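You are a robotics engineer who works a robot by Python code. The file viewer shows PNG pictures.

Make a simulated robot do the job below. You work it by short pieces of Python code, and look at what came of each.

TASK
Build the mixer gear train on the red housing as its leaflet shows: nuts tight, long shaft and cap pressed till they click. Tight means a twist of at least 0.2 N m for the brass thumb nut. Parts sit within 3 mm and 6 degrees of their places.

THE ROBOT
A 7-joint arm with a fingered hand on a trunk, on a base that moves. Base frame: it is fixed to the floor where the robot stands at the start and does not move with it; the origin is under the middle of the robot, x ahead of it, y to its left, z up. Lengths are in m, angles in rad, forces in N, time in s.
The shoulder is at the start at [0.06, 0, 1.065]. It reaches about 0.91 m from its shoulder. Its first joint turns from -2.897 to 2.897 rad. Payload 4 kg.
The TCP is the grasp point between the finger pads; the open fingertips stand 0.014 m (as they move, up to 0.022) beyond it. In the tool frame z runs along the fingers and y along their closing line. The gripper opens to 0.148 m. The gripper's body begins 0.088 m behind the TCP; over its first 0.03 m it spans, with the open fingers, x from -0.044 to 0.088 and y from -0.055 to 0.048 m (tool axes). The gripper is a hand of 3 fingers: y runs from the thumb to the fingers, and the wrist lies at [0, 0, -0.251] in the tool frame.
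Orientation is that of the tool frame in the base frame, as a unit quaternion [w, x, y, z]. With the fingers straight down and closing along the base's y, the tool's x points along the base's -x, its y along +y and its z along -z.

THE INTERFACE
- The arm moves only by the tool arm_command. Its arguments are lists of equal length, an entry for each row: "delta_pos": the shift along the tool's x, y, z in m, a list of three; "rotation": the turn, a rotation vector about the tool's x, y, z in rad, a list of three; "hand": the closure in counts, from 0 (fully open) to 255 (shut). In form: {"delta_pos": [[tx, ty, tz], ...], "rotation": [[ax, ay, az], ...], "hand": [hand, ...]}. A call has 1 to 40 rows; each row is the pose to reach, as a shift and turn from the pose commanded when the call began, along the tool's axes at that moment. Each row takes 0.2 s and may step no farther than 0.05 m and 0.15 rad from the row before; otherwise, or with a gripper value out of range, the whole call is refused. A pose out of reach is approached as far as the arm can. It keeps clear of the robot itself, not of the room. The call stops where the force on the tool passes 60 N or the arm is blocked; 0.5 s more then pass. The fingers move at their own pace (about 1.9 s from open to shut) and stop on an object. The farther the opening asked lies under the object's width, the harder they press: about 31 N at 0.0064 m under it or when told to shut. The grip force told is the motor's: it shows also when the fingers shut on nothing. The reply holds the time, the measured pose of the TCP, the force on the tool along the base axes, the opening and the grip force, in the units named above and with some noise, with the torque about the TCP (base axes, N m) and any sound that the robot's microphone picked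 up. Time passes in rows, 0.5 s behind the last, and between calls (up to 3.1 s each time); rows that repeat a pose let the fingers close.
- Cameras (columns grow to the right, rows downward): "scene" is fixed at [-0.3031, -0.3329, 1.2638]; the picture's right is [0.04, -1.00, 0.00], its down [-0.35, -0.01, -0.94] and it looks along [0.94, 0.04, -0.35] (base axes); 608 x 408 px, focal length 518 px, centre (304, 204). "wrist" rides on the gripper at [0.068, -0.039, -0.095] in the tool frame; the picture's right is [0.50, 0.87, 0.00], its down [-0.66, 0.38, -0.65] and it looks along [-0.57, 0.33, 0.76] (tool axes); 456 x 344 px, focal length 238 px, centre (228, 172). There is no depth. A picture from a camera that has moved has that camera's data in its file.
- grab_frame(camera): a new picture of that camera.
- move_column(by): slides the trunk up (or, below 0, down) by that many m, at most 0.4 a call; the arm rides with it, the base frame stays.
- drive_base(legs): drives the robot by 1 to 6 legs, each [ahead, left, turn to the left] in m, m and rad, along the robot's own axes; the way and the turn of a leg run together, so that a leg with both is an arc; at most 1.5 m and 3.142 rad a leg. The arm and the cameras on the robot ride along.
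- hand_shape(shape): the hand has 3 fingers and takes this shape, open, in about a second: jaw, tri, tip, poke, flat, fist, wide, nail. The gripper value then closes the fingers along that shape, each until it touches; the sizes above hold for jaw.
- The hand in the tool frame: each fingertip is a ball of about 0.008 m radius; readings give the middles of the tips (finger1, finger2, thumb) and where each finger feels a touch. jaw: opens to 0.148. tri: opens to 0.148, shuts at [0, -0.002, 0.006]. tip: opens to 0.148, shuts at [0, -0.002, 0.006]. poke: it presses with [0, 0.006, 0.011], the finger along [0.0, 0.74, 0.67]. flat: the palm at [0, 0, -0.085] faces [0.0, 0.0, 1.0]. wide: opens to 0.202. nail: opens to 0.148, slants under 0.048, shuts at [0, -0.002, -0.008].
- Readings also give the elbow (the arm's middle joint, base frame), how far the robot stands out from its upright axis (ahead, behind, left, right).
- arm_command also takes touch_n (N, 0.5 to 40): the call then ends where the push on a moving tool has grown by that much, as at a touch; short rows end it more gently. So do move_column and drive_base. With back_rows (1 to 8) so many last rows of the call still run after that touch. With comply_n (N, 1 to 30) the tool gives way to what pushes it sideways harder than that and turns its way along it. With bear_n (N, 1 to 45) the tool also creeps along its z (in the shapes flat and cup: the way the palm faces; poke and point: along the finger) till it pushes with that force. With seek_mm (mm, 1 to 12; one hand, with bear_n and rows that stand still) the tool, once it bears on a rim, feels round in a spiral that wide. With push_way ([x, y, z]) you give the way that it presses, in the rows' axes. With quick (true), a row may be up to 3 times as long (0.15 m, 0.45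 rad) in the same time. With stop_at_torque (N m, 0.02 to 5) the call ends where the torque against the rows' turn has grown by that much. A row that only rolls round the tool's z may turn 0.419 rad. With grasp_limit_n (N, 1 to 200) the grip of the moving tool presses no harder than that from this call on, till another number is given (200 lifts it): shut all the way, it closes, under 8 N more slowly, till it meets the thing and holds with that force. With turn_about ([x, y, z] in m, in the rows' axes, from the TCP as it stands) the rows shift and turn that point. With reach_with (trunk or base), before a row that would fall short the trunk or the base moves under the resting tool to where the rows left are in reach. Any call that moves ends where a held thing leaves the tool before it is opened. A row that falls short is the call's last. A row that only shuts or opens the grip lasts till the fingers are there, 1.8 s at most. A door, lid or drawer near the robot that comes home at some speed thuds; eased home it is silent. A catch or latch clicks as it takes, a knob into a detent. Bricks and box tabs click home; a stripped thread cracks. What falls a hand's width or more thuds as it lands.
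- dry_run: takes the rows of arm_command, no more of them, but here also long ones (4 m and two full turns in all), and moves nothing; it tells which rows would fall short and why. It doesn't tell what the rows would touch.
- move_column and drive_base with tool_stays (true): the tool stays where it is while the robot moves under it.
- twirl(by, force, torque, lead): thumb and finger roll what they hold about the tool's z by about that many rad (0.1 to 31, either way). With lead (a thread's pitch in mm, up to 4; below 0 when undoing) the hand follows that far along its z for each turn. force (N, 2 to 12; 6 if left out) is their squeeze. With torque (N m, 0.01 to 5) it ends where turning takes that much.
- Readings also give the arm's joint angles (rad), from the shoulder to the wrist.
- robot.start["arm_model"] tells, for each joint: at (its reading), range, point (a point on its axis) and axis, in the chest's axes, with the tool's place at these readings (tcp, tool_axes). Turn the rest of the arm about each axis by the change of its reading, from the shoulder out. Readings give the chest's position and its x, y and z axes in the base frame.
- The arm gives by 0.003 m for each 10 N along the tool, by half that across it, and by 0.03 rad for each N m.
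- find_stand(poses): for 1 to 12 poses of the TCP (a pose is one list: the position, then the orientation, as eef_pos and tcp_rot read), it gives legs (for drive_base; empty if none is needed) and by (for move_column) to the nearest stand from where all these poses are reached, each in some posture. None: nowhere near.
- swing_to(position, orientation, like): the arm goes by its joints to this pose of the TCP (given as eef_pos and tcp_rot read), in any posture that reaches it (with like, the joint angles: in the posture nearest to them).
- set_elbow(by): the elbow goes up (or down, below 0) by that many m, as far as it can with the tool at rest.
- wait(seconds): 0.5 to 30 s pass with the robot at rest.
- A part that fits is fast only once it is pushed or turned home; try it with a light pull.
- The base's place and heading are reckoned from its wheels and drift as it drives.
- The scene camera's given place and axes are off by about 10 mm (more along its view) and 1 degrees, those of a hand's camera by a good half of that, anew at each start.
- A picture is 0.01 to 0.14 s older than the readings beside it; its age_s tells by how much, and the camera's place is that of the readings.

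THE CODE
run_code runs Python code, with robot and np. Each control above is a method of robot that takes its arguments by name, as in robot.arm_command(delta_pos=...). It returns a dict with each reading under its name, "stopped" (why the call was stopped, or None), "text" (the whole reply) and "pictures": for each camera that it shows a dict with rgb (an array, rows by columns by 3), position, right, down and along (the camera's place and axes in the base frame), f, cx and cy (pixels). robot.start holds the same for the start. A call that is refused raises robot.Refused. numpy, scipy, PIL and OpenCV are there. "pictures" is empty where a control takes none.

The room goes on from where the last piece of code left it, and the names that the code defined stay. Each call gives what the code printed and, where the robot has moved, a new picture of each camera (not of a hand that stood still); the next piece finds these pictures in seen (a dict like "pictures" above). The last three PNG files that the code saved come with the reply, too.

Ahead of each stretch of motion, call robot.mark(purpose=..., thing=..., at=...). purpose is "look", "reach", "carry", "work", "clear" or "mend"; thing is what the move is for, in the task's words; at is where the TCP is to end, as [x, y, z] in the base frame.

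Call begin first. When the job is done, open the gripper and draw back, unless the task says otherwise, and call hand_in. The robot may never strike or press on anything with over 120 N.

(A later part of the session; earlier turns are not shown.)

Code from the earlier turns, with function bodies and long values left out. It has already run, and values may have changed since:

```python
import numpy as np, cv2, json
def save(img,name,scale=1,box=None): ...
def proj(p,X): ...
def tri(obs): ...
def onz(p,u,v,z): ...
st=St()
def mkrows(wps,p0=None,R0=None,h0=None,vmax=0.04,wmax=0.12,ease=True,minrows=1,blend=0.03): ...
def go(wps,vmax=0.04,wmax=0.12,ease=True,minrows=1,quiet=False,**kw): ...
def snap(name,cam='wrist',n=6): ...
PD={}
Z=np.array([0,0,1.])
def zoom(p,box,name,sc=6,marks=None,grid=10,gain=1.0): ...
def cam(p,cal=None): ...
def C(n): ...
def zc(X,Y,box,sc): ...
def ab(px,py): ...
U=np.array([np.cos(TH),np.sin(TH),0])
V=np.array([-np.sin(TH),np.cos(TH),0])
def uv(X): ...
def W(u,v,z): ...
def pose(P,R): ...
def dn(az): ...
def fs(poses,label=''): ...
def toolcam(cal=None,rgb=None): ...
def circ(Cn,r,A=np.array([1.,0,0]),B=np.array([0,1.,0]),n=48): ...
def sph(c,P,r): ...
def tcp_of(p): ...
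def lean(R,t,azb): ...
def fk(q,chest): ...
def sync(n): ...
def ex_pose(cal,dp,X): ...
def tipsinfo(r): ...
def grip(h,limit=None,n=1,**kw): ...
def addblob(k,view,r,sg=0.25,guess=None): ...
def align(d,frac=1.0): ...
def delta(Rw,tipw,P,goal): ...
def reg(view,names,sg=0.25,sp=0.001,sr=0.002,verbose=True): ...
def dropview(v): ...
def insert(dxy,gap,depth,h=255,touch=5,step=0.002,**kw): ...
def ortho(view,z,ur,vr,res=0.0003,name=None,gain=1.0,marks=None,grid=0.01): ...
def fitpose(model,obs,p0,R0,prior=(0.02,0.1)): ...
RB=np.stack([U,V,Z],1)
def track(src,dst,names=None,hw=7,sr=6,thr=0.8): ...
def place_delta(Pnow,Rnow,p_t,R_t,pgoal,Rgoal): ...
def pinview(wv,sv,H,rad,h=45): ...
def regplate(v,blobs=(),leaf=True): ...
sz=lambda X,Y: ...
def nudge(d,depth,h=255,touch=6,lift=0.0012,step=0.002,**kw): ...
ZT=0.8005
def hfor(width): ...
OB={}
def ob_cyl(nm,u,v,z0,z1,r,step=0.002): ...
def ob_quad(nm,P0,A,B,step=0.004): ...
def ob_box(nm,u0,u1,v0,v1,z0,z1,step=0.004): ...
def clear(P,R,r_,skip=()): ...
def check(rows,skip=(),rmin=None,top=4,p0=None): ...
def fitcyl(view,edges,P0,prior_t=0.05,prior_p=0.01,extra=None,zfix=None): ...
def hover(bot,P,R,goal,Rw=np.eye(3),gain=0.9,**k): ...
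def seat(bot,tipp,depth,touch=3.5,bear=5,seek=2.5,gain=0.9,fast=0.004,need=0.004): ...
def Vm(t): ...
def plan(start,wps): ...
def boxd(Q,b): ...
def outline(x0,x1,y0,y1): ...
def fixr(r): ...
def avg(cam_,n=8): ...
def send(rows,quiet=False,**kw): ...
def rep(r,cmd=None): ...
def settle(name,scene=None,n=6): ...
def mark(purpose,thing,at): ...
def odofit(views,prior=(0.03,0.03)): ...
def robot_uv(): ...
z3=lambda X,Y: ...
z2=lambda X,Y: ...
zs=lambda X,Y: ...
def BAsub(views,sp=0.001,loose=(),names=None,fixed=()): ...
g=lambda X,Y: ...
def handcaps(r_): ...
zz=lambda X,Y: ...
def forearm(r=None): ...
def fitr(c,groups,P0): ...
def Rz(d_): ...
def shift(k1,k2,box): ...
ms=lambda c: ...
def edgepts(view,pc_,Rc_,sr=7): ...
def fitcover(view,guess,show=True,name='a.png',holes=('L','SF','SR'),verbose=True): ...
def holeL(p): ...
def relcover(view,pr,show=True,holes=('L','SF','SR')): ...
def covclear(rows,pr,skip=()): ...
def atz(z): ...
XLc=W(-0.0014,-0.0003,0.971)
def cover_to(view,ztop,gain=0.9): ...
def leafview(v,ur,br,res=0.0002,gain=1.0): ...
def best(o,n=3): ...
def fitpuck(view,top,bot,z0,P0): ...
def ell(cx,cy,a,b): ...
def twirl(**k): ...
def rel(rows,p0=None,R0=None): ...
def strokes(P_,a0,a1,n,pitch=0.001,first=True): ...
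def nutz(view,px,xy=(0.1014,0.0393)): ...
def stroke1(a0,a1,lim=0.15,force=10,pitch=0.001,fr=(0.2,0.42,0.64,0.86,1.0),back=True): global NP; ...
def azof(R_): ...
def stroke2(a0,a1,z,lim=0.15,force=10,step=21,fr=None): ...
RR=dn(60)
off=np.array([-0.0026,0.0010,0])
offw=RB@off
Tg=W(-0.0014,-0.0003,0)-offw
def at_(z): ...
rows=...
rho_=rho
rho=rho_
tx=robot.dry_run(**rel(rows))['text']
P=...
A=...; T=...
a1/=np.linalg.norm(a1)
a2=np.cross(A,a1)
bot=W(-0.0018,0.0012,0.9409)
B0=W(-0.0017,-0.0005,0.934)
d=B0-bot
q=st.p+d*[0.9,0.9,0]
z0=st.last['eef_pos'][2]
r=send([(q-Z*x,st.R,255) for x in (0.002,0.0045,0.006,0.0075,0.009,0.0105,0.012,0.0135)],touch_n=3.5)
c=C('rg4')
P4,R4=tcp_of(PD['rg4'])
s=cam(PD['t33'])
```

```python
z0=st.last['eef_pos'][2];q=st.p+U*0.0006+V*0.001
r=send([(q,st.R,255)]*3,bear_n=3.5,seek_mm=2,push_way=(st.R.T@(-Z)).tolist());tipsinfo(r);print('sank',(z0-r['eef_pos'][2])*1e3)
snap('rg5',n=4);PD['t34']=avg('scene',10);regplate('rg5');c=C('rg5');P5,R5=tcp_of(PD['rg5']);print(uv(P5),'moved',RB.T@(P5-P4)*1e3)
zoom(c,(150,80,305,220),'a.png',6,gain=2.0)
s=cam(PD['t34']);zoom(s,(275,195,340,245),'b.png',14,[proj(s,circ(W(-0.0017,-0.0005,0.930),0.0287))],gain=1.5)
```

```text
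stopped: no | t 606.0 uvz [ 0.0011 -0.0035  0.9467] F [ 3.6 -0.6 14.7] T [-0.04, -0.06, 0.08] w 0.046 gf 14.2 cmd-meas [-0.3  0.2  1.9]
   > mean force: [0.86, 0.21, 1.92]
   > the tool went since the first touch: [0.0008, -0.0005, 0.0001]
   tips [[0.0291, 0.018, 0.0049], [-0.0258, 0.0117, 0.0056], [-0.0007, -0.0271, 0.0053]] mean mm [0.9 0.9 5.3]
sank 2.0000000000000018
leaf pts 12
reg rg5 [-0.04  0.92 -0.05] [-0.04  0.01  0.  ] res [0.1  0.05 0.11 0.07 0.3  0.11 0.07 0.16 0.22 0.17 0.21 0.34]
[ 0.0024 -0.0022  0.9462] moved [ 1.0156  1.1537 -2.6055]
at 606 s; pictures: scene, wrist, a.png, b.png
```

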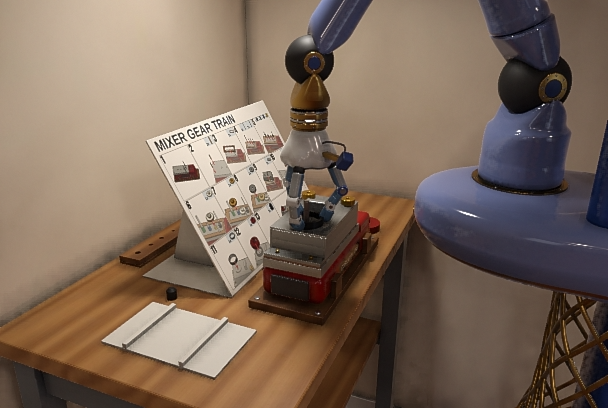

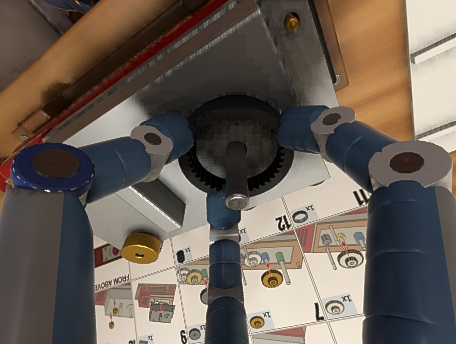

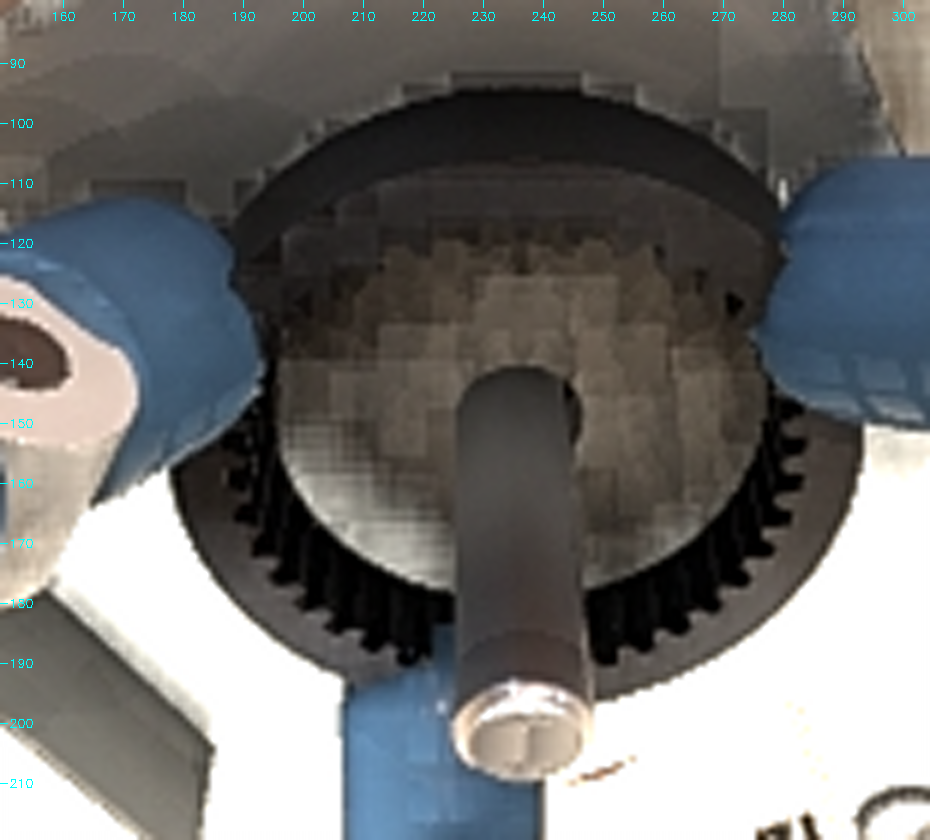

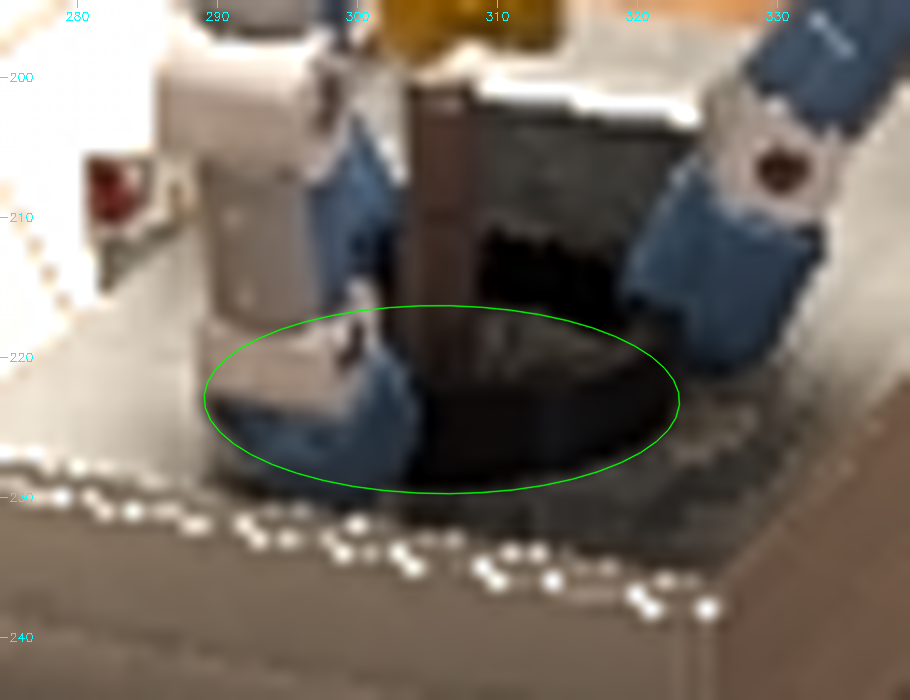

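```python
ims=[leafview(v,(0.255,0.305),(0.028,0.068),0.00007,1.2) for v in ('n1a','cv1')]
save(np.hstack(ims),'a.png')
for az in (85,90,95,100,105): print('pick',az,best(clear(W(0.3031,-0.0175,0.819),dn(az),0.048,skip=('hub','hubtop')),2))
for az in (72,77,82,87,92): print('place',az,[best(clear(W(-0.0014,0,0.950),dn(az),r_,skip=('shL','cover')),1) for r_ in (0.039,0.045)])
```

```text
pick 85 [('hbase', np.float64(1.4), 'f1tip'), ('housing2', np.float64(15.2), 'f1prox')]
pick 90 [('hbase', np.float64(3.3), 'f1tip'), ('housing2', np.float64(17.7), 'f1prox')]
pick 95 [('hbase', np.float64(5.6), 'f1tip'), ('housing2', np.float64(20.7), 'f1prox')]
pick 100 [('hbase', np.float64(8.3), 'f1tip'), ('housing2', np.float64(24.4), 'f1prox')]
pick 105 [('hbase', np.float64(11.3), 'f1tip'), ('housing2', np.float64(28.9), 'f1prox')]
place 72 [[('rib', np.float64(13.9), 'thtip')], [('rib', np.float64(12.9), 'thtip')]]
place 77 [[('rib', np.float64(10.3), 'thtip')], [('rib', np.float64(8.6), 'thtip')]]
place 82 [[('rib', np.float64(7.0), 'thtip')], [('rib', np.float64(4.4), 'thtip')]]
place 87 [[('rib', np.float64(4.2), 'thtip')], [('rib', np.float64(0.6), 'thtip')]]
place 92 [[('rib', np.float64(2.2), 'thtip')], [('rib', np.float64(-2.4), 'thtip')]]
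at 606 s; pictures: a.png
```

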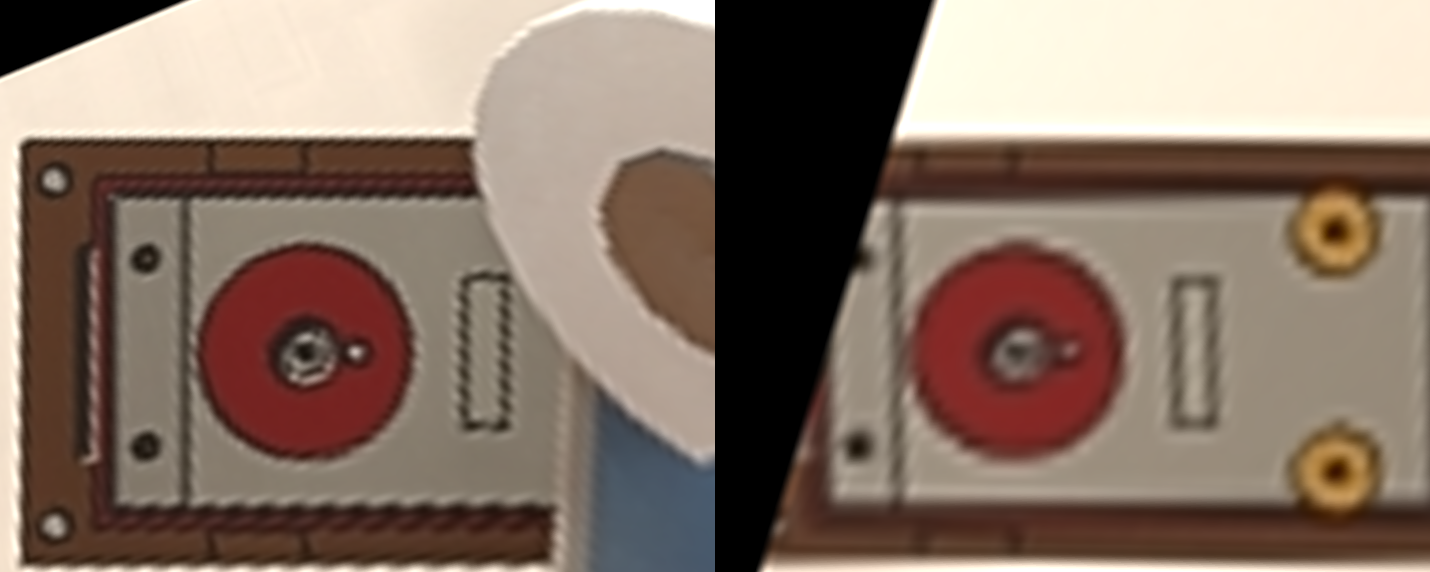

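```python
sync('rg5');p0=st.p.copy();hH=hfor(0.080);RH=dn(93);GH=W(0.3031,-0.0175,0.868);hO=hfor(0.066)
ob_cyl('ring',-0.0017,-0.0005,0.930,0.942,0.0287)
rows=mkrows([(p0+Z*0.04,RR,hO),(W(0.035,-0.003,1.003),dn(64),hO),(W(0.17,-0.008,0.99),dn(78),hH),(W(0.275,-0.015,0.945),dn(90),hH),(W(0.301,-0.0175,0.90),RH,hH),(GH,RH,hH)],h0=hO,vmax=0.04)
check(rows,skip=('ring',),top=5);tx=robot.dry_run(**rel(rows))['text'];print(len(rows),tx)
if tx.startswith('every'):
    mark('clear','ring gear',p0+Z*0.04)
    r=send([(st.p+Z*0.001,st.R,hO)]*2);tipsinfo(r)
    mark('reach','red hub',W(0.3031,-0.0175,0.819))
    r=send(rows);tipsinfo(r)
    settle('hb1','t35',n=5);save(PD['hb1']['rgb'],'a.png',2)
    s=cam(PD['t35']);zoom(s,(275,195,340,245),'b.png',14,[proj(s,circ(W(-0.0017,-0.0005,0.930),0.0287)),proj(s,circ(W(-0.0017,-0.0005,0.942),0.0287))],gain=1.5)
```

```text
clear mm: [('shL', np.float64(14.8), 'f1tip', 2), ('rib', np.float64(22.3), 'f2tip', 0), ('housing2', np.float64(23.1), 'f1mid', 11), ('cover', np.float64(25.9), 'thtip', 0), ('nutF', np.float64(32.7), 'f1tip', 6)]
12 every row is in reach
fingertips at the last pose, as now bent (base frame): [[0.744, -0.429, 0.861], [0.788, -0.396, 0.861], [0.796, -0.442, 0.862]]
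stopped: no | t 607.4 uvz [ 0.0009 -0.0035  0.9467] F [ 1.1 -0.2  5.2] T [0.14, -0.17, 0.04] w 0.0664 gf 0.1 cmd-meas [1.5 1.3 0.5]
   tips [[0.0369, 0.0217, 0.0064], [-0.036, 0.0196, 0.0061], [-0.0005, -0.041, 0.0062]] mean mm [0.1 0.1 6.2]
stopped: no | t 610.3 uvz [ 0.3031 -0.0177  0.8658] F [ 1.2 -0.4  0.4] T [-0.02, 0.0, -0.01] w 0.08 gf 0.1 cmd-meas [0.  0.2 2.2]
   tips [[0.042, 0.0235, 0.0064], [-0.0411, 0.024, 0.006], [0.0002, -0.0474, 0.005]] mean mm [0.4 0.  5.8]
at 611 s; pictures: scene, wrist, a.png, b.png
```

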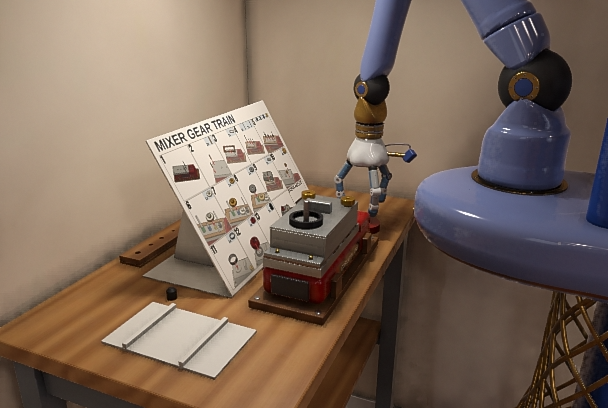

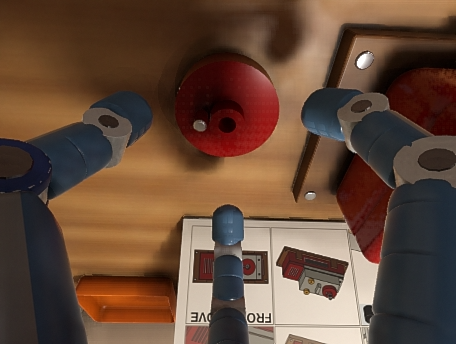

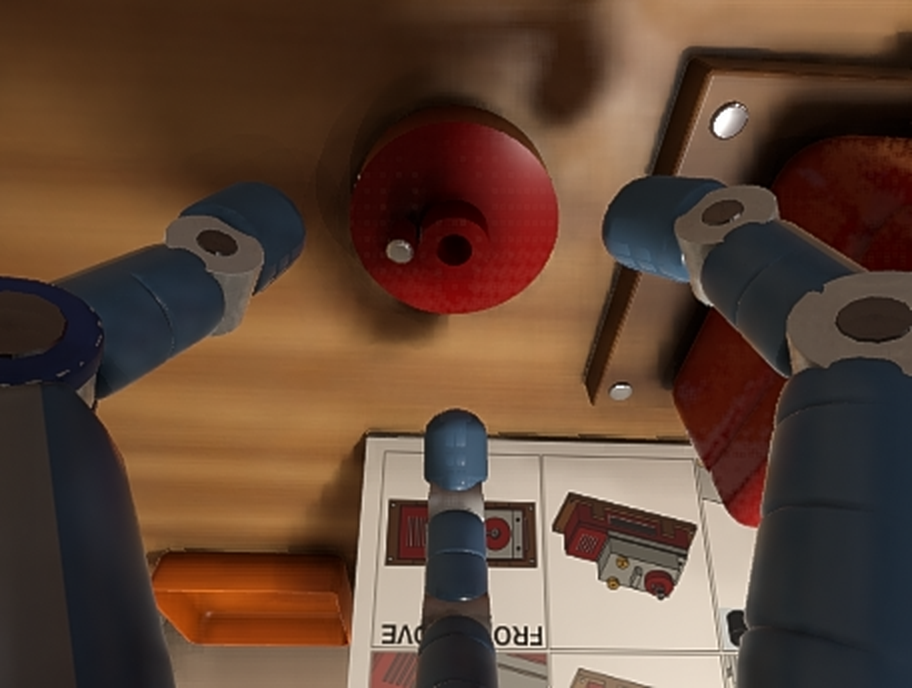

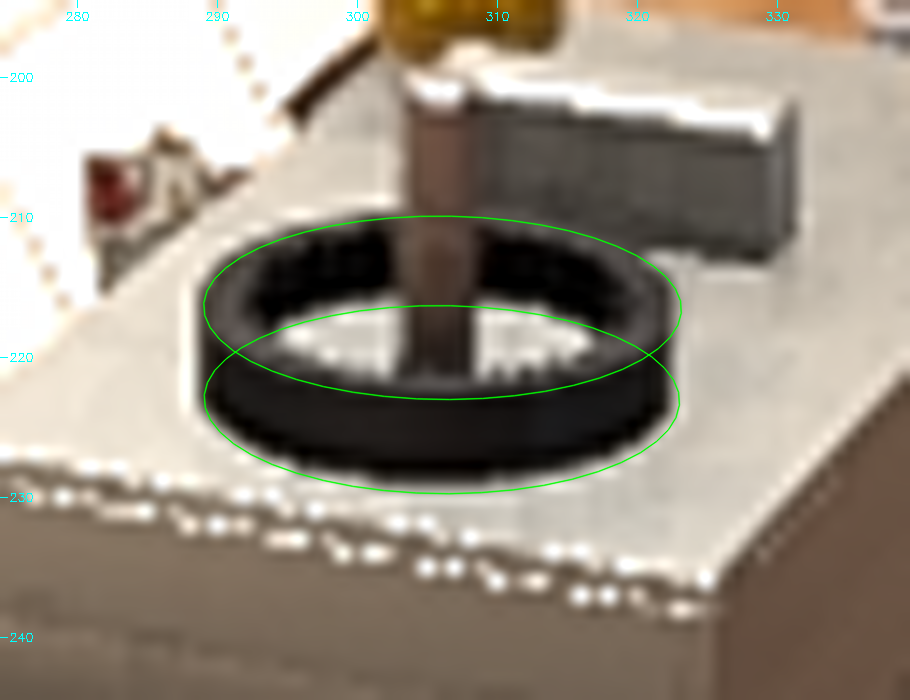

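```python
try: regplate('hb1')
except Exception as e: print(e)
c=C('hb1');P,R=tcp_of(PD['hb1']);print(uv(P))
zoom(c,(168,45,288,165),'a.png',8,gain=2.0)
ims=[]
for v in ('gg1','n2c','n1c','bg4','cv3'):
    cc=C(v);q=proj(cc,W(0.3031,-0.0175,0.82));print(v,q.round())
    if 30<q[0]<425 and 30<q[1]<314:
        x,y=int(q[0]),int(q[1]);ims.append(zoom(cc,(x-30,y-30,x+30,y+30),None,10,gain=1.3))
save(np.hstack(ims),'b.png')
```

```text
leaf pts 2
reg hb1 [0.34 0.28 0.77] [ 0.04 -0.04 -0.04] res [0.13 0.19]
[ 0.3034 -0.0169  0.866 ]
gg1 [332. -71.]
n2c [ -3. -15.]
n1c [ 51. 134.]
bg4 [137. 201.]
cv3 [ 790. -505.]
at 611 s; pictures: a.png, b.png
```

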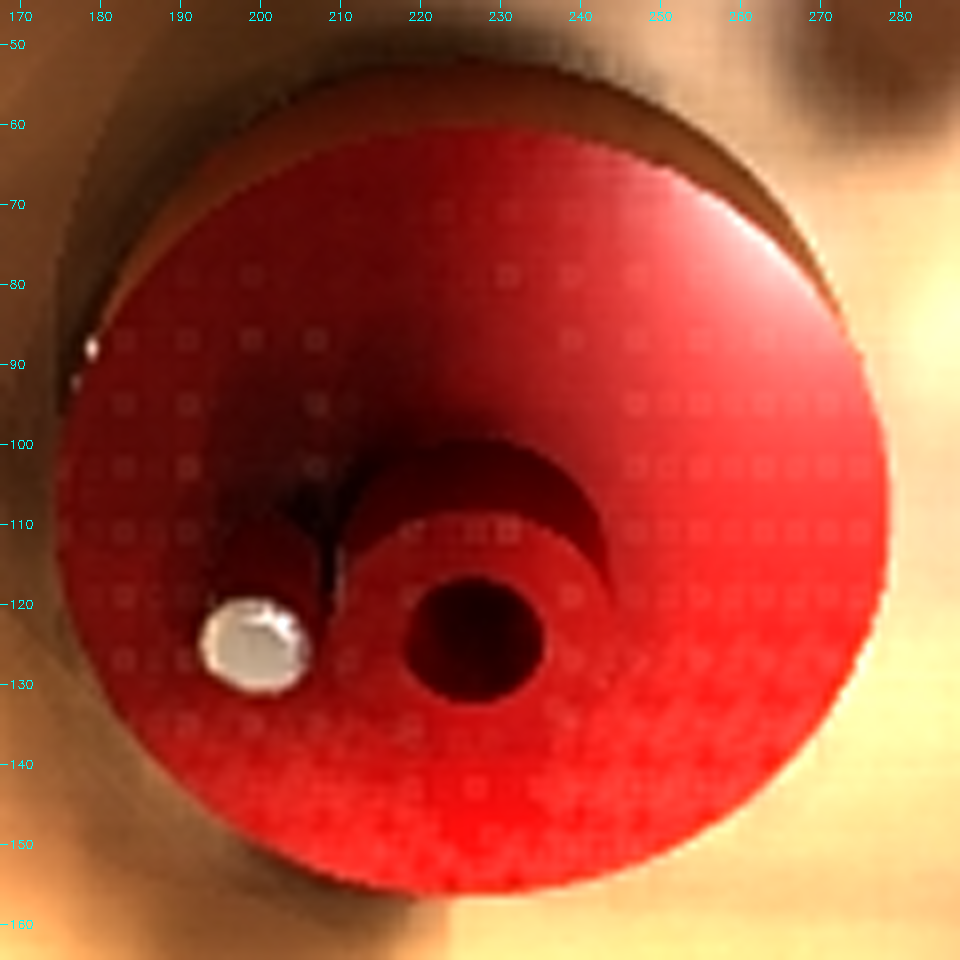

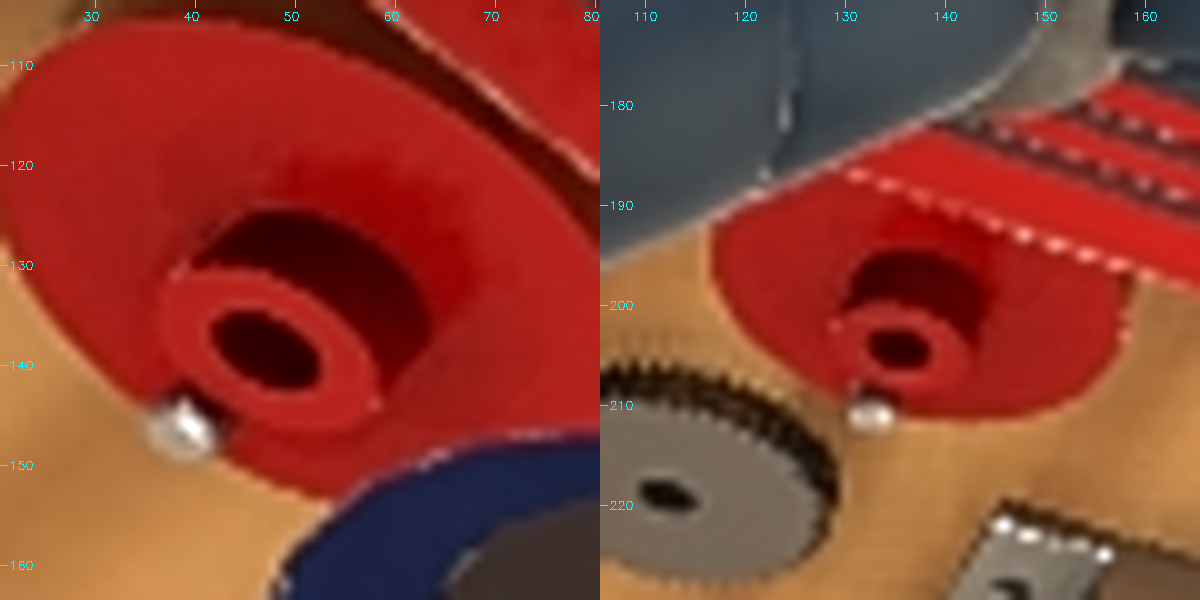

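```python
Xb,e1=tri([(c,226.8,124.4),(C('n1c'),47.1,138.4),(C('bg4'),135.3,204.3)]);Xp,e2=tri([(c,199.2,125.4),(C('n1c'),38.6,146.5),(C('bg4'),132.4,211.0)])
print(uv(Xb),e1,uv(Xp),e2)
top=[(174.4,108),(279,107),(226,60.2),(227,156.7),(190,143.8),(264,143.5),(190,73.5),(262,73)]
T,rh,hh=fitpuck('hb1',top,[(226,51.6),(200,59),(252,58.5)],ZT,W(0.303,-0.0175,0))
for zb,zp in ((Xb[2],Xp[2]),):
    b_=onz(c,226.8,124.4,zb);p_=onz(c,199.2,125.4,zp);d=RB.T@(p_-b_);print(uv(b_),uv(p_),'pin az',np.degrees(np.arctan2(d[1],d[0])),np.linalg.norm(d[:2]))
print('bore r',np.linalg.norm(onz(c,218,124.4,Xb[2])-onz(c,235.6,124.4,Xb[2]))/2,'boss r',np.linalg.norm(onz(c,209.7,124,Xb[2])-onz(c,244,124,Xb[2]))/2)
print('rel',RB.T@(T-P)*1e3)
```

```text
[ 0.3033 -0.0177  0.8278] [0.0003, 0.0002, 0.0002] [ 0.32   -0.0175  0.8296] [0.0002, 0.0001, 0.0002]
top [ 0.3032 -0.0186  0.8178] r 0.0336 h 0.0173 [-1.5 -1.2  0.5 -1.5  1.   2.1  1.  -0.4 -0.   0.3 -0.3]
[ 0.3031 -0.0181  0.8278] [ 0.3199 -0.0177  0.8296] pin az 1.270287949554239 0.016734812766855633
bore r 0.005395654314784129 boss r 0.010502183290465426
rel [ -0.1963  -1.6526 -48.2116]
at 611 s; pictures: none, as the robot has not moved
```

```python
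Hc=W(0.3031,-0.0182,0.8180);RH=dn(82);hH=hfor(0.075)
print(best(clear(Hc,RH,0.0455,skip=('hub','hubtop')),2))
st.p=P.copy();st.R=R.copy();OB.pop('hub');OB.pop('hubtop')
r=go([(Hc+Z*0.024,RH,hH),(Hc+Z*0.006,RH,hH)],vmax=0.02,wmax=0.1)
r=send([(Hc+Z*x,st.R,st.hand) for x in (0.002,0.0)],touch_n=4)
r=grip(255,limit=14,n=3)
snap('hb2',n=4);c=C('hb2');P,R=tcp_of(PD['hb2']);print(uv(P))
zoom(c,(150,85,305,225),'a.png',6,gain=2.0)
```

```text
[('hbase', np.float64(1.8), 'f1tip'), ('housing2', np.float64(14.6), 'f1prox')]
stopped: no | t 612.1 uvz [ 0.3006 -0.0171  0.8243] F [0.7 0.5 0.8] T [0.04, -0.02, 0.01] w 0.0749 gf 0.0 cmd-meas [ 2.5 -1.1 -0.3]
stopped: no | t 613.0 uvz [ 0.2991 -0.0189  0.8196] F [-0.7  0.1  0.9] T [-0.02, 0.02, 0.0] w 0.0749 gf 0.1 cmd-meas [ 4.   0.7 -1.6]
stopped: no | t 614.3 uvz [ 0.2996 -0.0188  0.8194] F [-0.2 -0.1 -0.6] T [0.02, 0.0, 0.01] w 0.0626 gf 13.7 cmd-meas [ 3.5  0.6 -1.4]
   > mean force: [0.2, -0.11, 0.21]
   > touch: [[0.0291, 0.0163, 0.0042], [-0.0284, 0.0154, 0.0048], [-0.0002, -0.0342, 0.0052]]
   tips [[0.0337, 0.0189, 0.0044], [-0.0319, 0.0188, 0.0054], [0.0004, -0.0391, 0.0053]] mean mm [ 0.7 -0.5  5. ]
[ 0.3014 -0.0175  0.8177]
at 614 s; pictures: scene, wrist, a.png
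```

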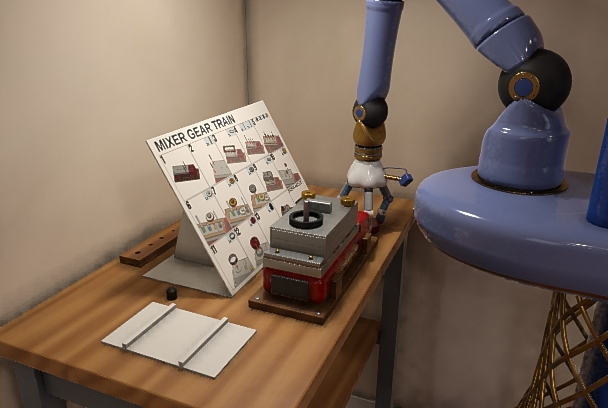

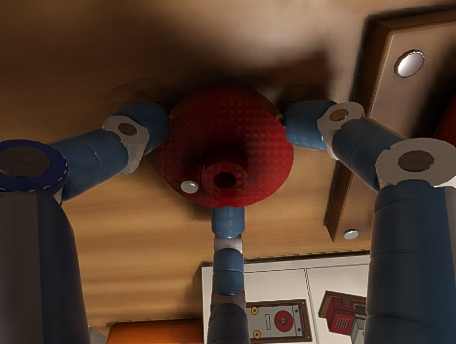

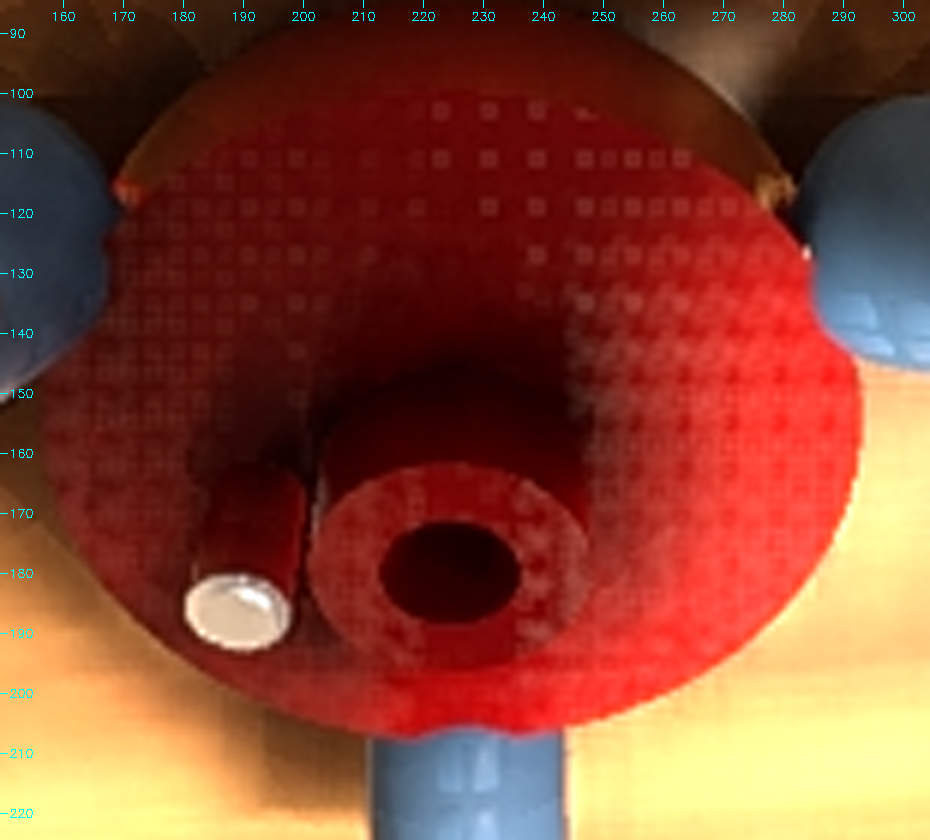

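```python
sync('hb2'); print(uv(st.p), azof(st.R), st.hand)
P,R=tcp_of(PD['hb2']); print(uv(P), R.round(3))
c=C('hb2')
for nm,px,z in [('bore',(224.6,179.8),ZT+0.0273),('pin',(189.1,186.5),ZT+0.029)]:
    X=onz(c,*px,z); print(nm,uv(X), 'tool',(R.T@(X-P)).round(4))
print(st.last['text'])
zoom(C('hb2'),(120,60,340,260),'z.png',4,[(224.6,179.8),(189.1,186.5)])
```

```text
[ 0.3014 -0.0175  0.8177] 82.00072778082738 255
[ 0.3014 -0.0175  0.8177] [[-0.849 -0.528 -0.002]
 [-0.528  0.849 -0.001]
 [ 0.002  0.    -1.   ]]
bore [ 0.3023 -0.0176  0.8278] tool [-0.0005 -0.0008 -0.0101]
pin [ 0.3191 -0.0173  0.8295] tool [-0.0109 -0.0138 -0.0118]
t: 614.3
eef_pos: [0.7753, -0.4238, 0.8194]
tcp_rot: [-0.001, -0.275, 0.962, -0.001]
ft_force: [-0.2, 0.0, -0.6]
mean force: [0.2, -0.11, 0.21]
torque: [0.02, 0.0, 0.01]
gripper_width: 0.0626
gripper_force: 13.7
shape: tip
fingertips: [[0.0337, 0.0189, 0.0044], [-0.0319, 0.0188, 0.0054], [0.0004, -0.0391, 0.0053]]
touch: [[0.0291, 0.0163, 0.0042], [-0.0284, 0.0154, 0.0048], [-0.0002, -0.0342, 0.0052]]
joint angles: [0.3, 0.71, -0.021, 2.327, 0.122, 0.11, -1.332]
elbow: [0.7298, -0.4763, 1.3869]
joints allow a turn about the tool's z of: [5.411, -2.967]
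trunk travel left (down, up): [-0.591, -0.001]
robot x, y, heading: [0.5618, -0.7304, 1.23]
stands out: [0.435, 0.343, 0.327, 0.299]
chest position: [0.5636, -0.7319, 1.1559]
chest axes: [[0.3308, 0.9437, -0.0001], [-0.9437, 0.3308, 0.0], [0.0, 0.0001, 1.0]]
at 614 s; pictures: z.png
```

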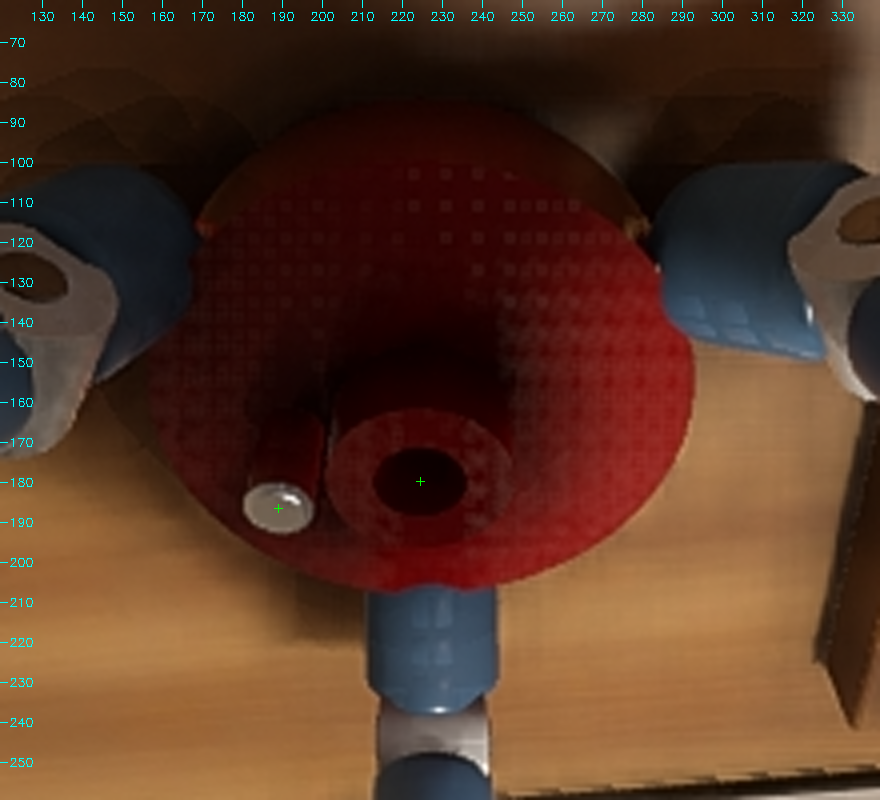

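```python
RH=st.R.copy()
hub_off=R.T@(onz(c,224.6,179.8,ZT+0.0273)-P)   # bore top in tool axes
goal=XLc-RH@np.array([hub_off[0],hub_off[1],0]); goal[2]=0.9945
print(uv(goal))
wps=[(W(0.3014,-0.0175,0.835),RH),(W(0.295,-0.0175,0.90),RH),(W(0.255,-0.015,0.975),RH),(W(0.18,-0.011,1.003),RH),(W(0.04,-0.002,1.005),RH),(goal+Z*0.006,RH),(goal,RH)]
r1=[(st.p+Z*z,RH,255) for z in (0.004,0.011,0.022)]
rows=r1+mkrows(wps[1:],p0=r1[-1][0],vmax=0.035)
print(len(rows)); check(rows,rmin=0.04)
print(robot.dry_run(**rel(rows))['text'])
for p_,_,_ in rows: print(uv(p_))
```

```text
[-0.0023 -0.0002  0.9945]
17
  clear mm: [('hbase', np.float64(5.9), 'f1tip', 0), ('housing2', np.float64(13.5), 'f1prox', 3), ('shL', np.float64(23.1), 'f1tip', 14), ('rib', np.float64(36.4), 'thtip', 16)]
every row is in reach
fingertips at the last pose, as now bent (base frame): [[0.46, -0.303, 0.99], [0.516, -0.268, 0.99], [0.518, -0.335, 0.99]]
[ 0.3014 -0.0175  0.8217]
[ 0.3014 -0.0175  0.8287]
[ 0.3014 -0.0175  0.8397]
[ 0.2995 -0.0175  0.8575]
[ 0.2961 -0.0175  0.89  ]
[ 0.2844 -0.0168  0.9199]
[ 0.269  -0.0159  0.9487]
[ 0.2523 -0.0149  0.976 ]
[ 0.2217 -0.0132  0.9874]
[ 0.1912 -0.0116  0.9988]
[ 0.1594 -0.0097  1.0033]
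[ 0.1268 -0.0076  1.0038]
[ 0.0942 -0.0055  1.0042]
[ 0.0616 -0.0034  1.0047]
[ 0.0291 -0.0015  1.0038]
[ 0.0031 -0.0004  1.0011]
[-0.0023 -0.0002  0.9945]
at 614 s; pictures: scene, wrist
```

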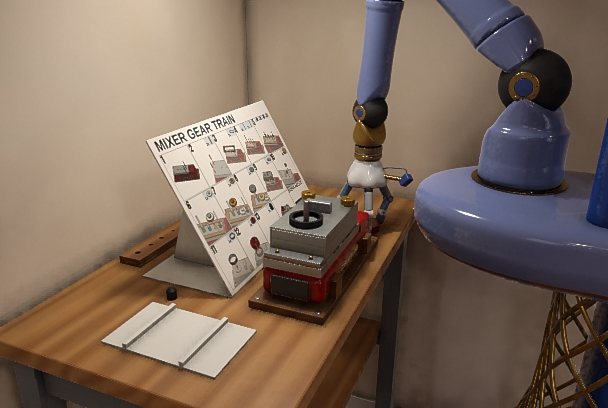

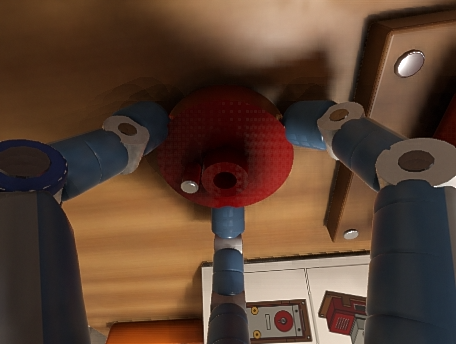

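```python
goal[2]=0.9955
wps=[(W(0.295,-0.0175,0.905),RH),(W(0.262,-0.015,0.978),RH),(W(0.19,-0.011,1.003),RH),(W(0.04,-0.002,1.005),RH),(goal+Z*0.005,RH),(goal,RH)]
rows=r1+mkrows(wps,p0=r1[-1][0],vmax=0.035)
mark('carry','red hub',goal-Z*0.045)
r=send(rows); tipsinfo(r)
settle('hb3','t36',n=8)
print(shift('hb2','hb3',(195,150,255,200)), shift('hb2','hb3',(175,170,205,200)))
zoom(C('hb3'),(120,20,340,260),'z.png',4,[(224.6,179.8),(189.1,186.5)])
```

```text
stopped: no | t 618.2 uvz [-0.0044 -0.0009  0.9946] F [ 0.3 -0.1 -0.6] T [0.04, -0.01, 0.0] w 0.0626 gf 13.6 cmd-meas [2.1 0.7 0.9]
   > touch: [[0.0295, 0.0152, 0.0049], [-0.0291, 0.0159, 0.0047], [-0.0002, -0.0348, 0.0059]]
   tips [[0.0337, 0.0189, 0.0044], [-0.0319, 0.0188, 0.0054], [0.0006, -0.0394, 0.0054]] mean mm [ 0.8 -0.6  5.1]
(-0.58, -0.31, 0.72) (-0.99, -0.84, 0.67)
at 619 s; pictures: scene, wrist, z.png
```

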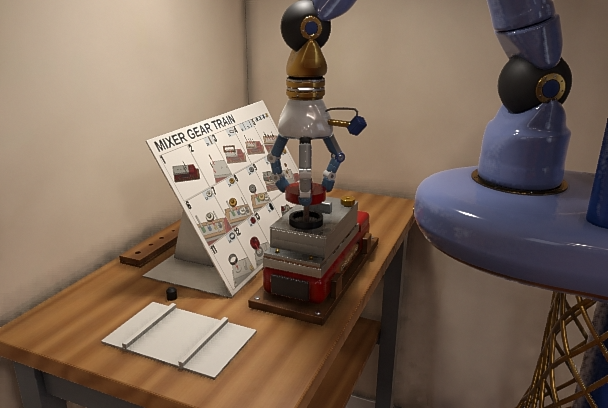

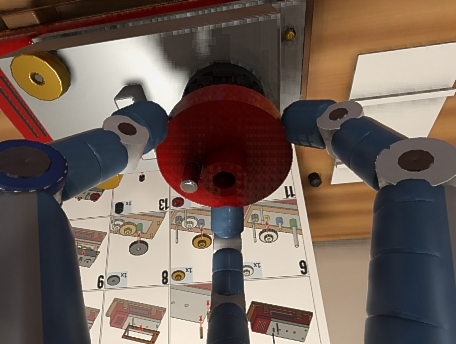

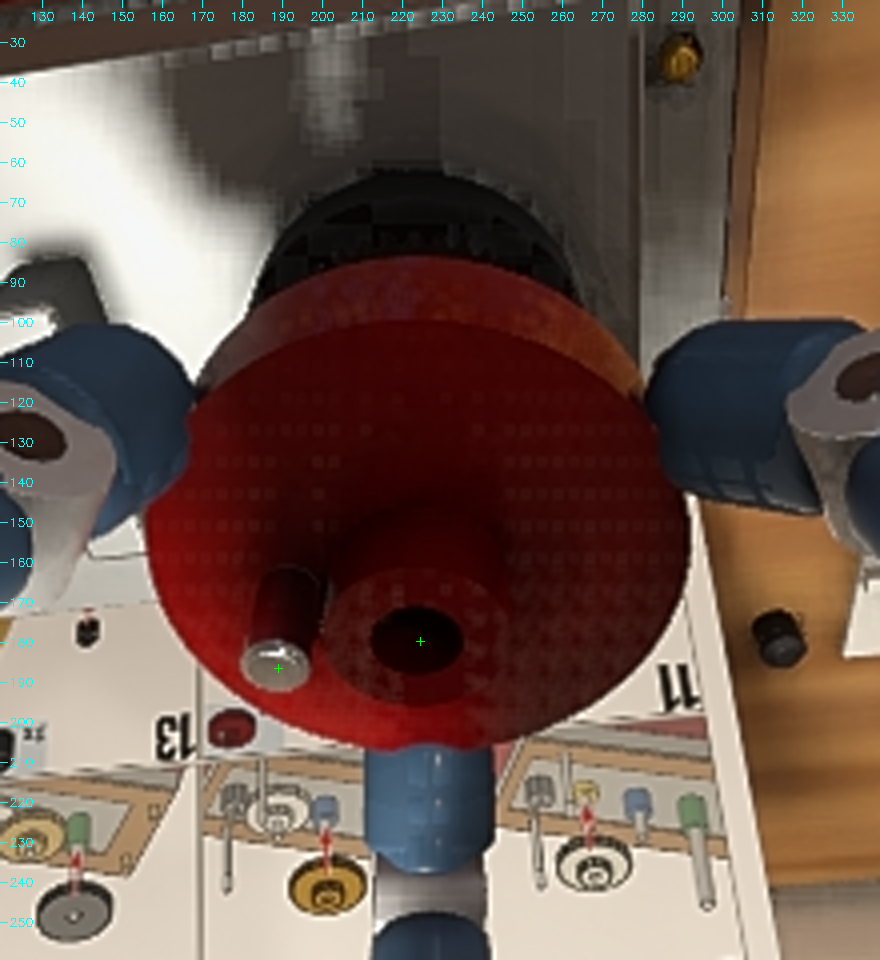

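```python
try: regplate('hb3')
except Exception as e: print('ERR',e)
P,R=tcp_of(PD['hb3']); print('tcp',uv(P),'eef',uv(PD['hb3']['eef']),'tilt',np.degrees(RB.T@R[:,2])[:2].round(2))
c=C('hb3')
ringtop=circ(np.r_[XLc[:2],0.943],0.0287,U,V,n=90)
hubc=P+R@hub_off
im=zoom(c,(140,40,320,220),'z.png',5,[proj(c,ringtop),proj(c,circ(hubc,0.0054,R[:,0],R[:,1],n=60)),proj(c,circ(hubc+R[:,2]*0.010,0.0336,R[:,0],R[:,1],n=90)),proj(c,circ(hubc+R[:,2]*0.0273,0.0336,R[:,0],R[:,1],n=90))],gain=1.8)
im=zoom(c,(140,40,320,220),'z2.png',5,gain=2.5)
s=cam(PD['t36'])
zoom(s,(270,165,350,245),'z3.png',11,gain=1.5)
```

```text
leaf pts 12
reg hb3 [ 0.95 -0.24  0.09] [-0.03 -0.08 -0.01] res [0.15 0.04 0.02 0.08 0.14 0.08 0.04 0.07 0.06 0.08 0.05 0.06]
tcp [-0.0036  0.0007  0.9941] eef [-0.0043 -0.0009  0.9945] tilt [-0.02 -0.04]
at 619 s; pictures: z.png, z2.png, z3.png
```

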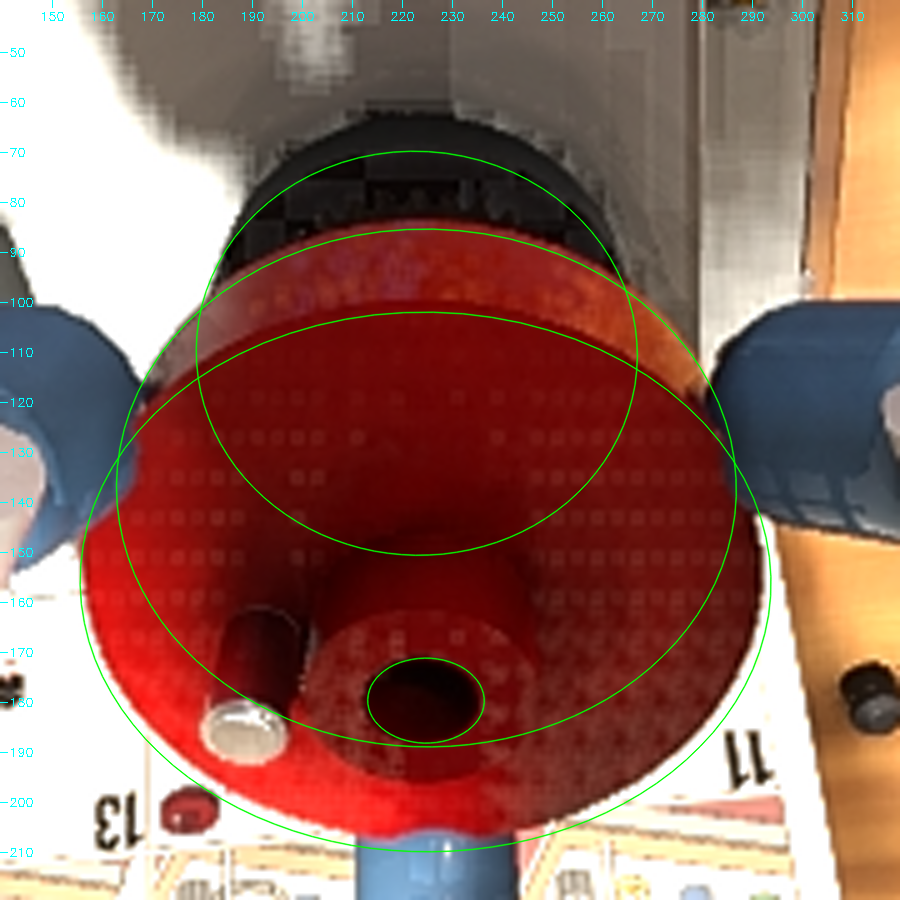

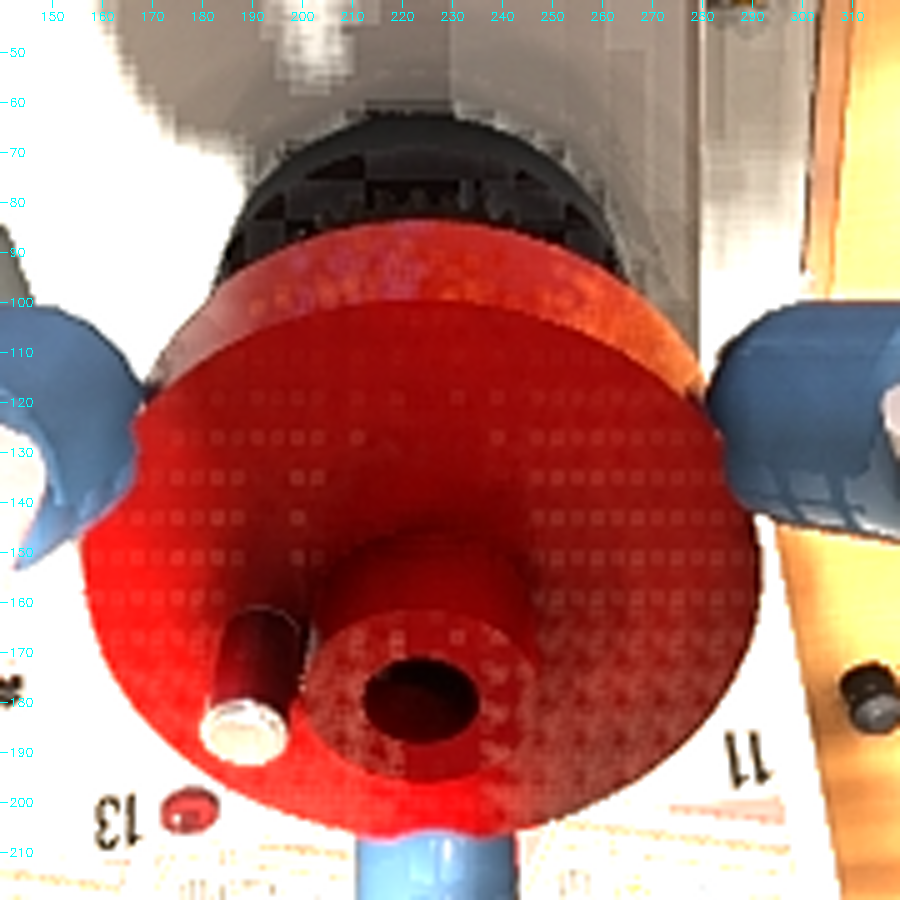

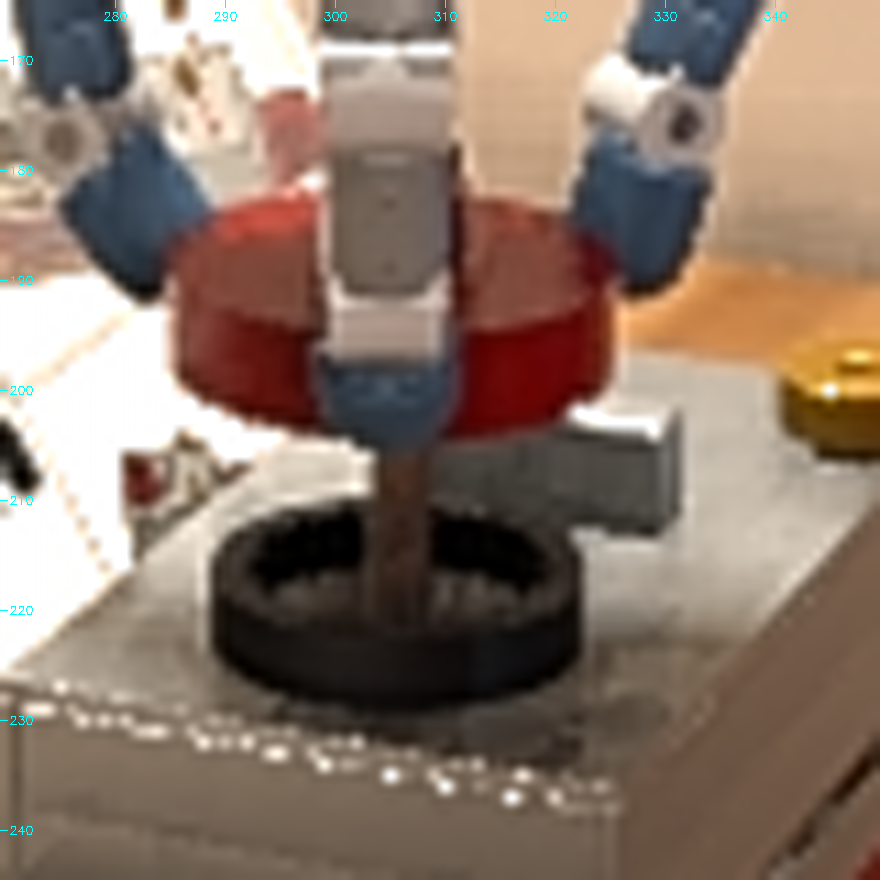

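```python
from scipy.ndimage import map_coordinates
def refine(view,pts,ctr,w=3.0,chan=None):
    im=PD[view]['rgb'].astype(float);out=[]
    for p in pts:
        p=np.array(p,float);n=p-ctr;n/=np.linalg.norm(n);ts=np.arange(-w,w+.01,0.1);t=np.array([-n[1],n[0]])
        prof=np.zeros((len(ts),3))
        for o in (-1,0,1):
            q=p+ts[:,None]*n+o*t*0.7
            prof+=np.stack([map_coordinates(im[...,k],[q[:,1],q[:,0]],order=1) for k in range(3)],1)/3
        g=np.linalg.norm(prof[10:]-prof[:-10],axis=1);i=g.argmax();lo=max(i-8,0);hi=i+9
        gg=g[lo:hi]-g[lo:hi].min();tt=ts[5:-5][lo:hi]
        out.append(tuple(p+n*(gg@tt/gg.sum())))
    return out
f5=lambda X,Y:(X/5+139.5,Y/5+39.5)
top=[f5(*q) for q in [(425,299),(250,347),(600,347),(330,312),(520,312),(82,560),(762,570),(250,787),(600,787),(120,680),(730,680),(330,825),(540,818)]]
bot=[f5(*q) for q in [(425,219),(250,283),(600,283),(330,237),(520,237),(190,340),(660,340)]]
bore=[f5(*q) for q in [(363,701),(480,701),(421,658),(421,745),(380,671),(462,671),(380,731),(462,731)]]
top=refine('hb3',top,np.array([224.,153]));bot=refine('hb3',bot,np.array([224.,136]));bore=refine('hb3',bore,np.array([223.7,179.7]),2.0)
for hb in (0.010,0.009,0.008):
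    T,ax=fitcyl('hb3',[(0,0.0333,top),(0.0173,0.0333,bot),(-hb,0.0053,bore)],hubc+R[:,2]*0.010,prior_t=0.02,prior_p=0.01)
for rr in (0.033,0.0333,0.0336):
    T,ax=fitcyl('hb3',[(0,rr,top),(0.0173,rr,bot)],hubc+R[:,2]*0.010,prior_t=0.01,prior_p=0.01)
zoom(c,(140,40,320,220),'z.png',5,[np.array(p) for p in top+bot+bore],gain=2.0)
```

```text
fit: top [-0.0025 -0.0003  0.9943] axis tilt deg (u,v) [0.6 0.3] rms px 1.07 sd mm [0.1 0.1 0.1] deg [0.2 0.2]
fit: top [-0.0025 -0.0005  0.9949] axis tilt deg (u,v) [0.7 0.7] rms px 1.46 sd mm [0.1 0.1 0.1] deg [0.2 0.2]
fit: top [-0.0025 -0.0007  0.9955] axis tilt deg (u,v) [0.7 1.1] rms px 1.88 sd mm [0.1 0.1 0.1] deg [0.2 0.2]
fit: top [-0.0026 -0.0004  0.9934] axis tilt deg (u,v) [ 0.2 -1. ] rms px 0.53 sd mm [0.1 0.1 0.1] deg [0.2 0.3]
fit: top [-0.0025  0.0002  0.9927] axis tilt deg (u,v) [ 0.2 -1. ] rms px 0.53 sd mm [0.1 0.1 0.1] deg [0.2 0.3]
fit: top [-0.0024  0.0009  0.9919] axis tilt deg (u,v) [ 0.2 -0.9] rms px 0.54 sd mm [0.1 0.1 0.2] deg [0.2 0.3]
at 619 s; pictures: z.png
```

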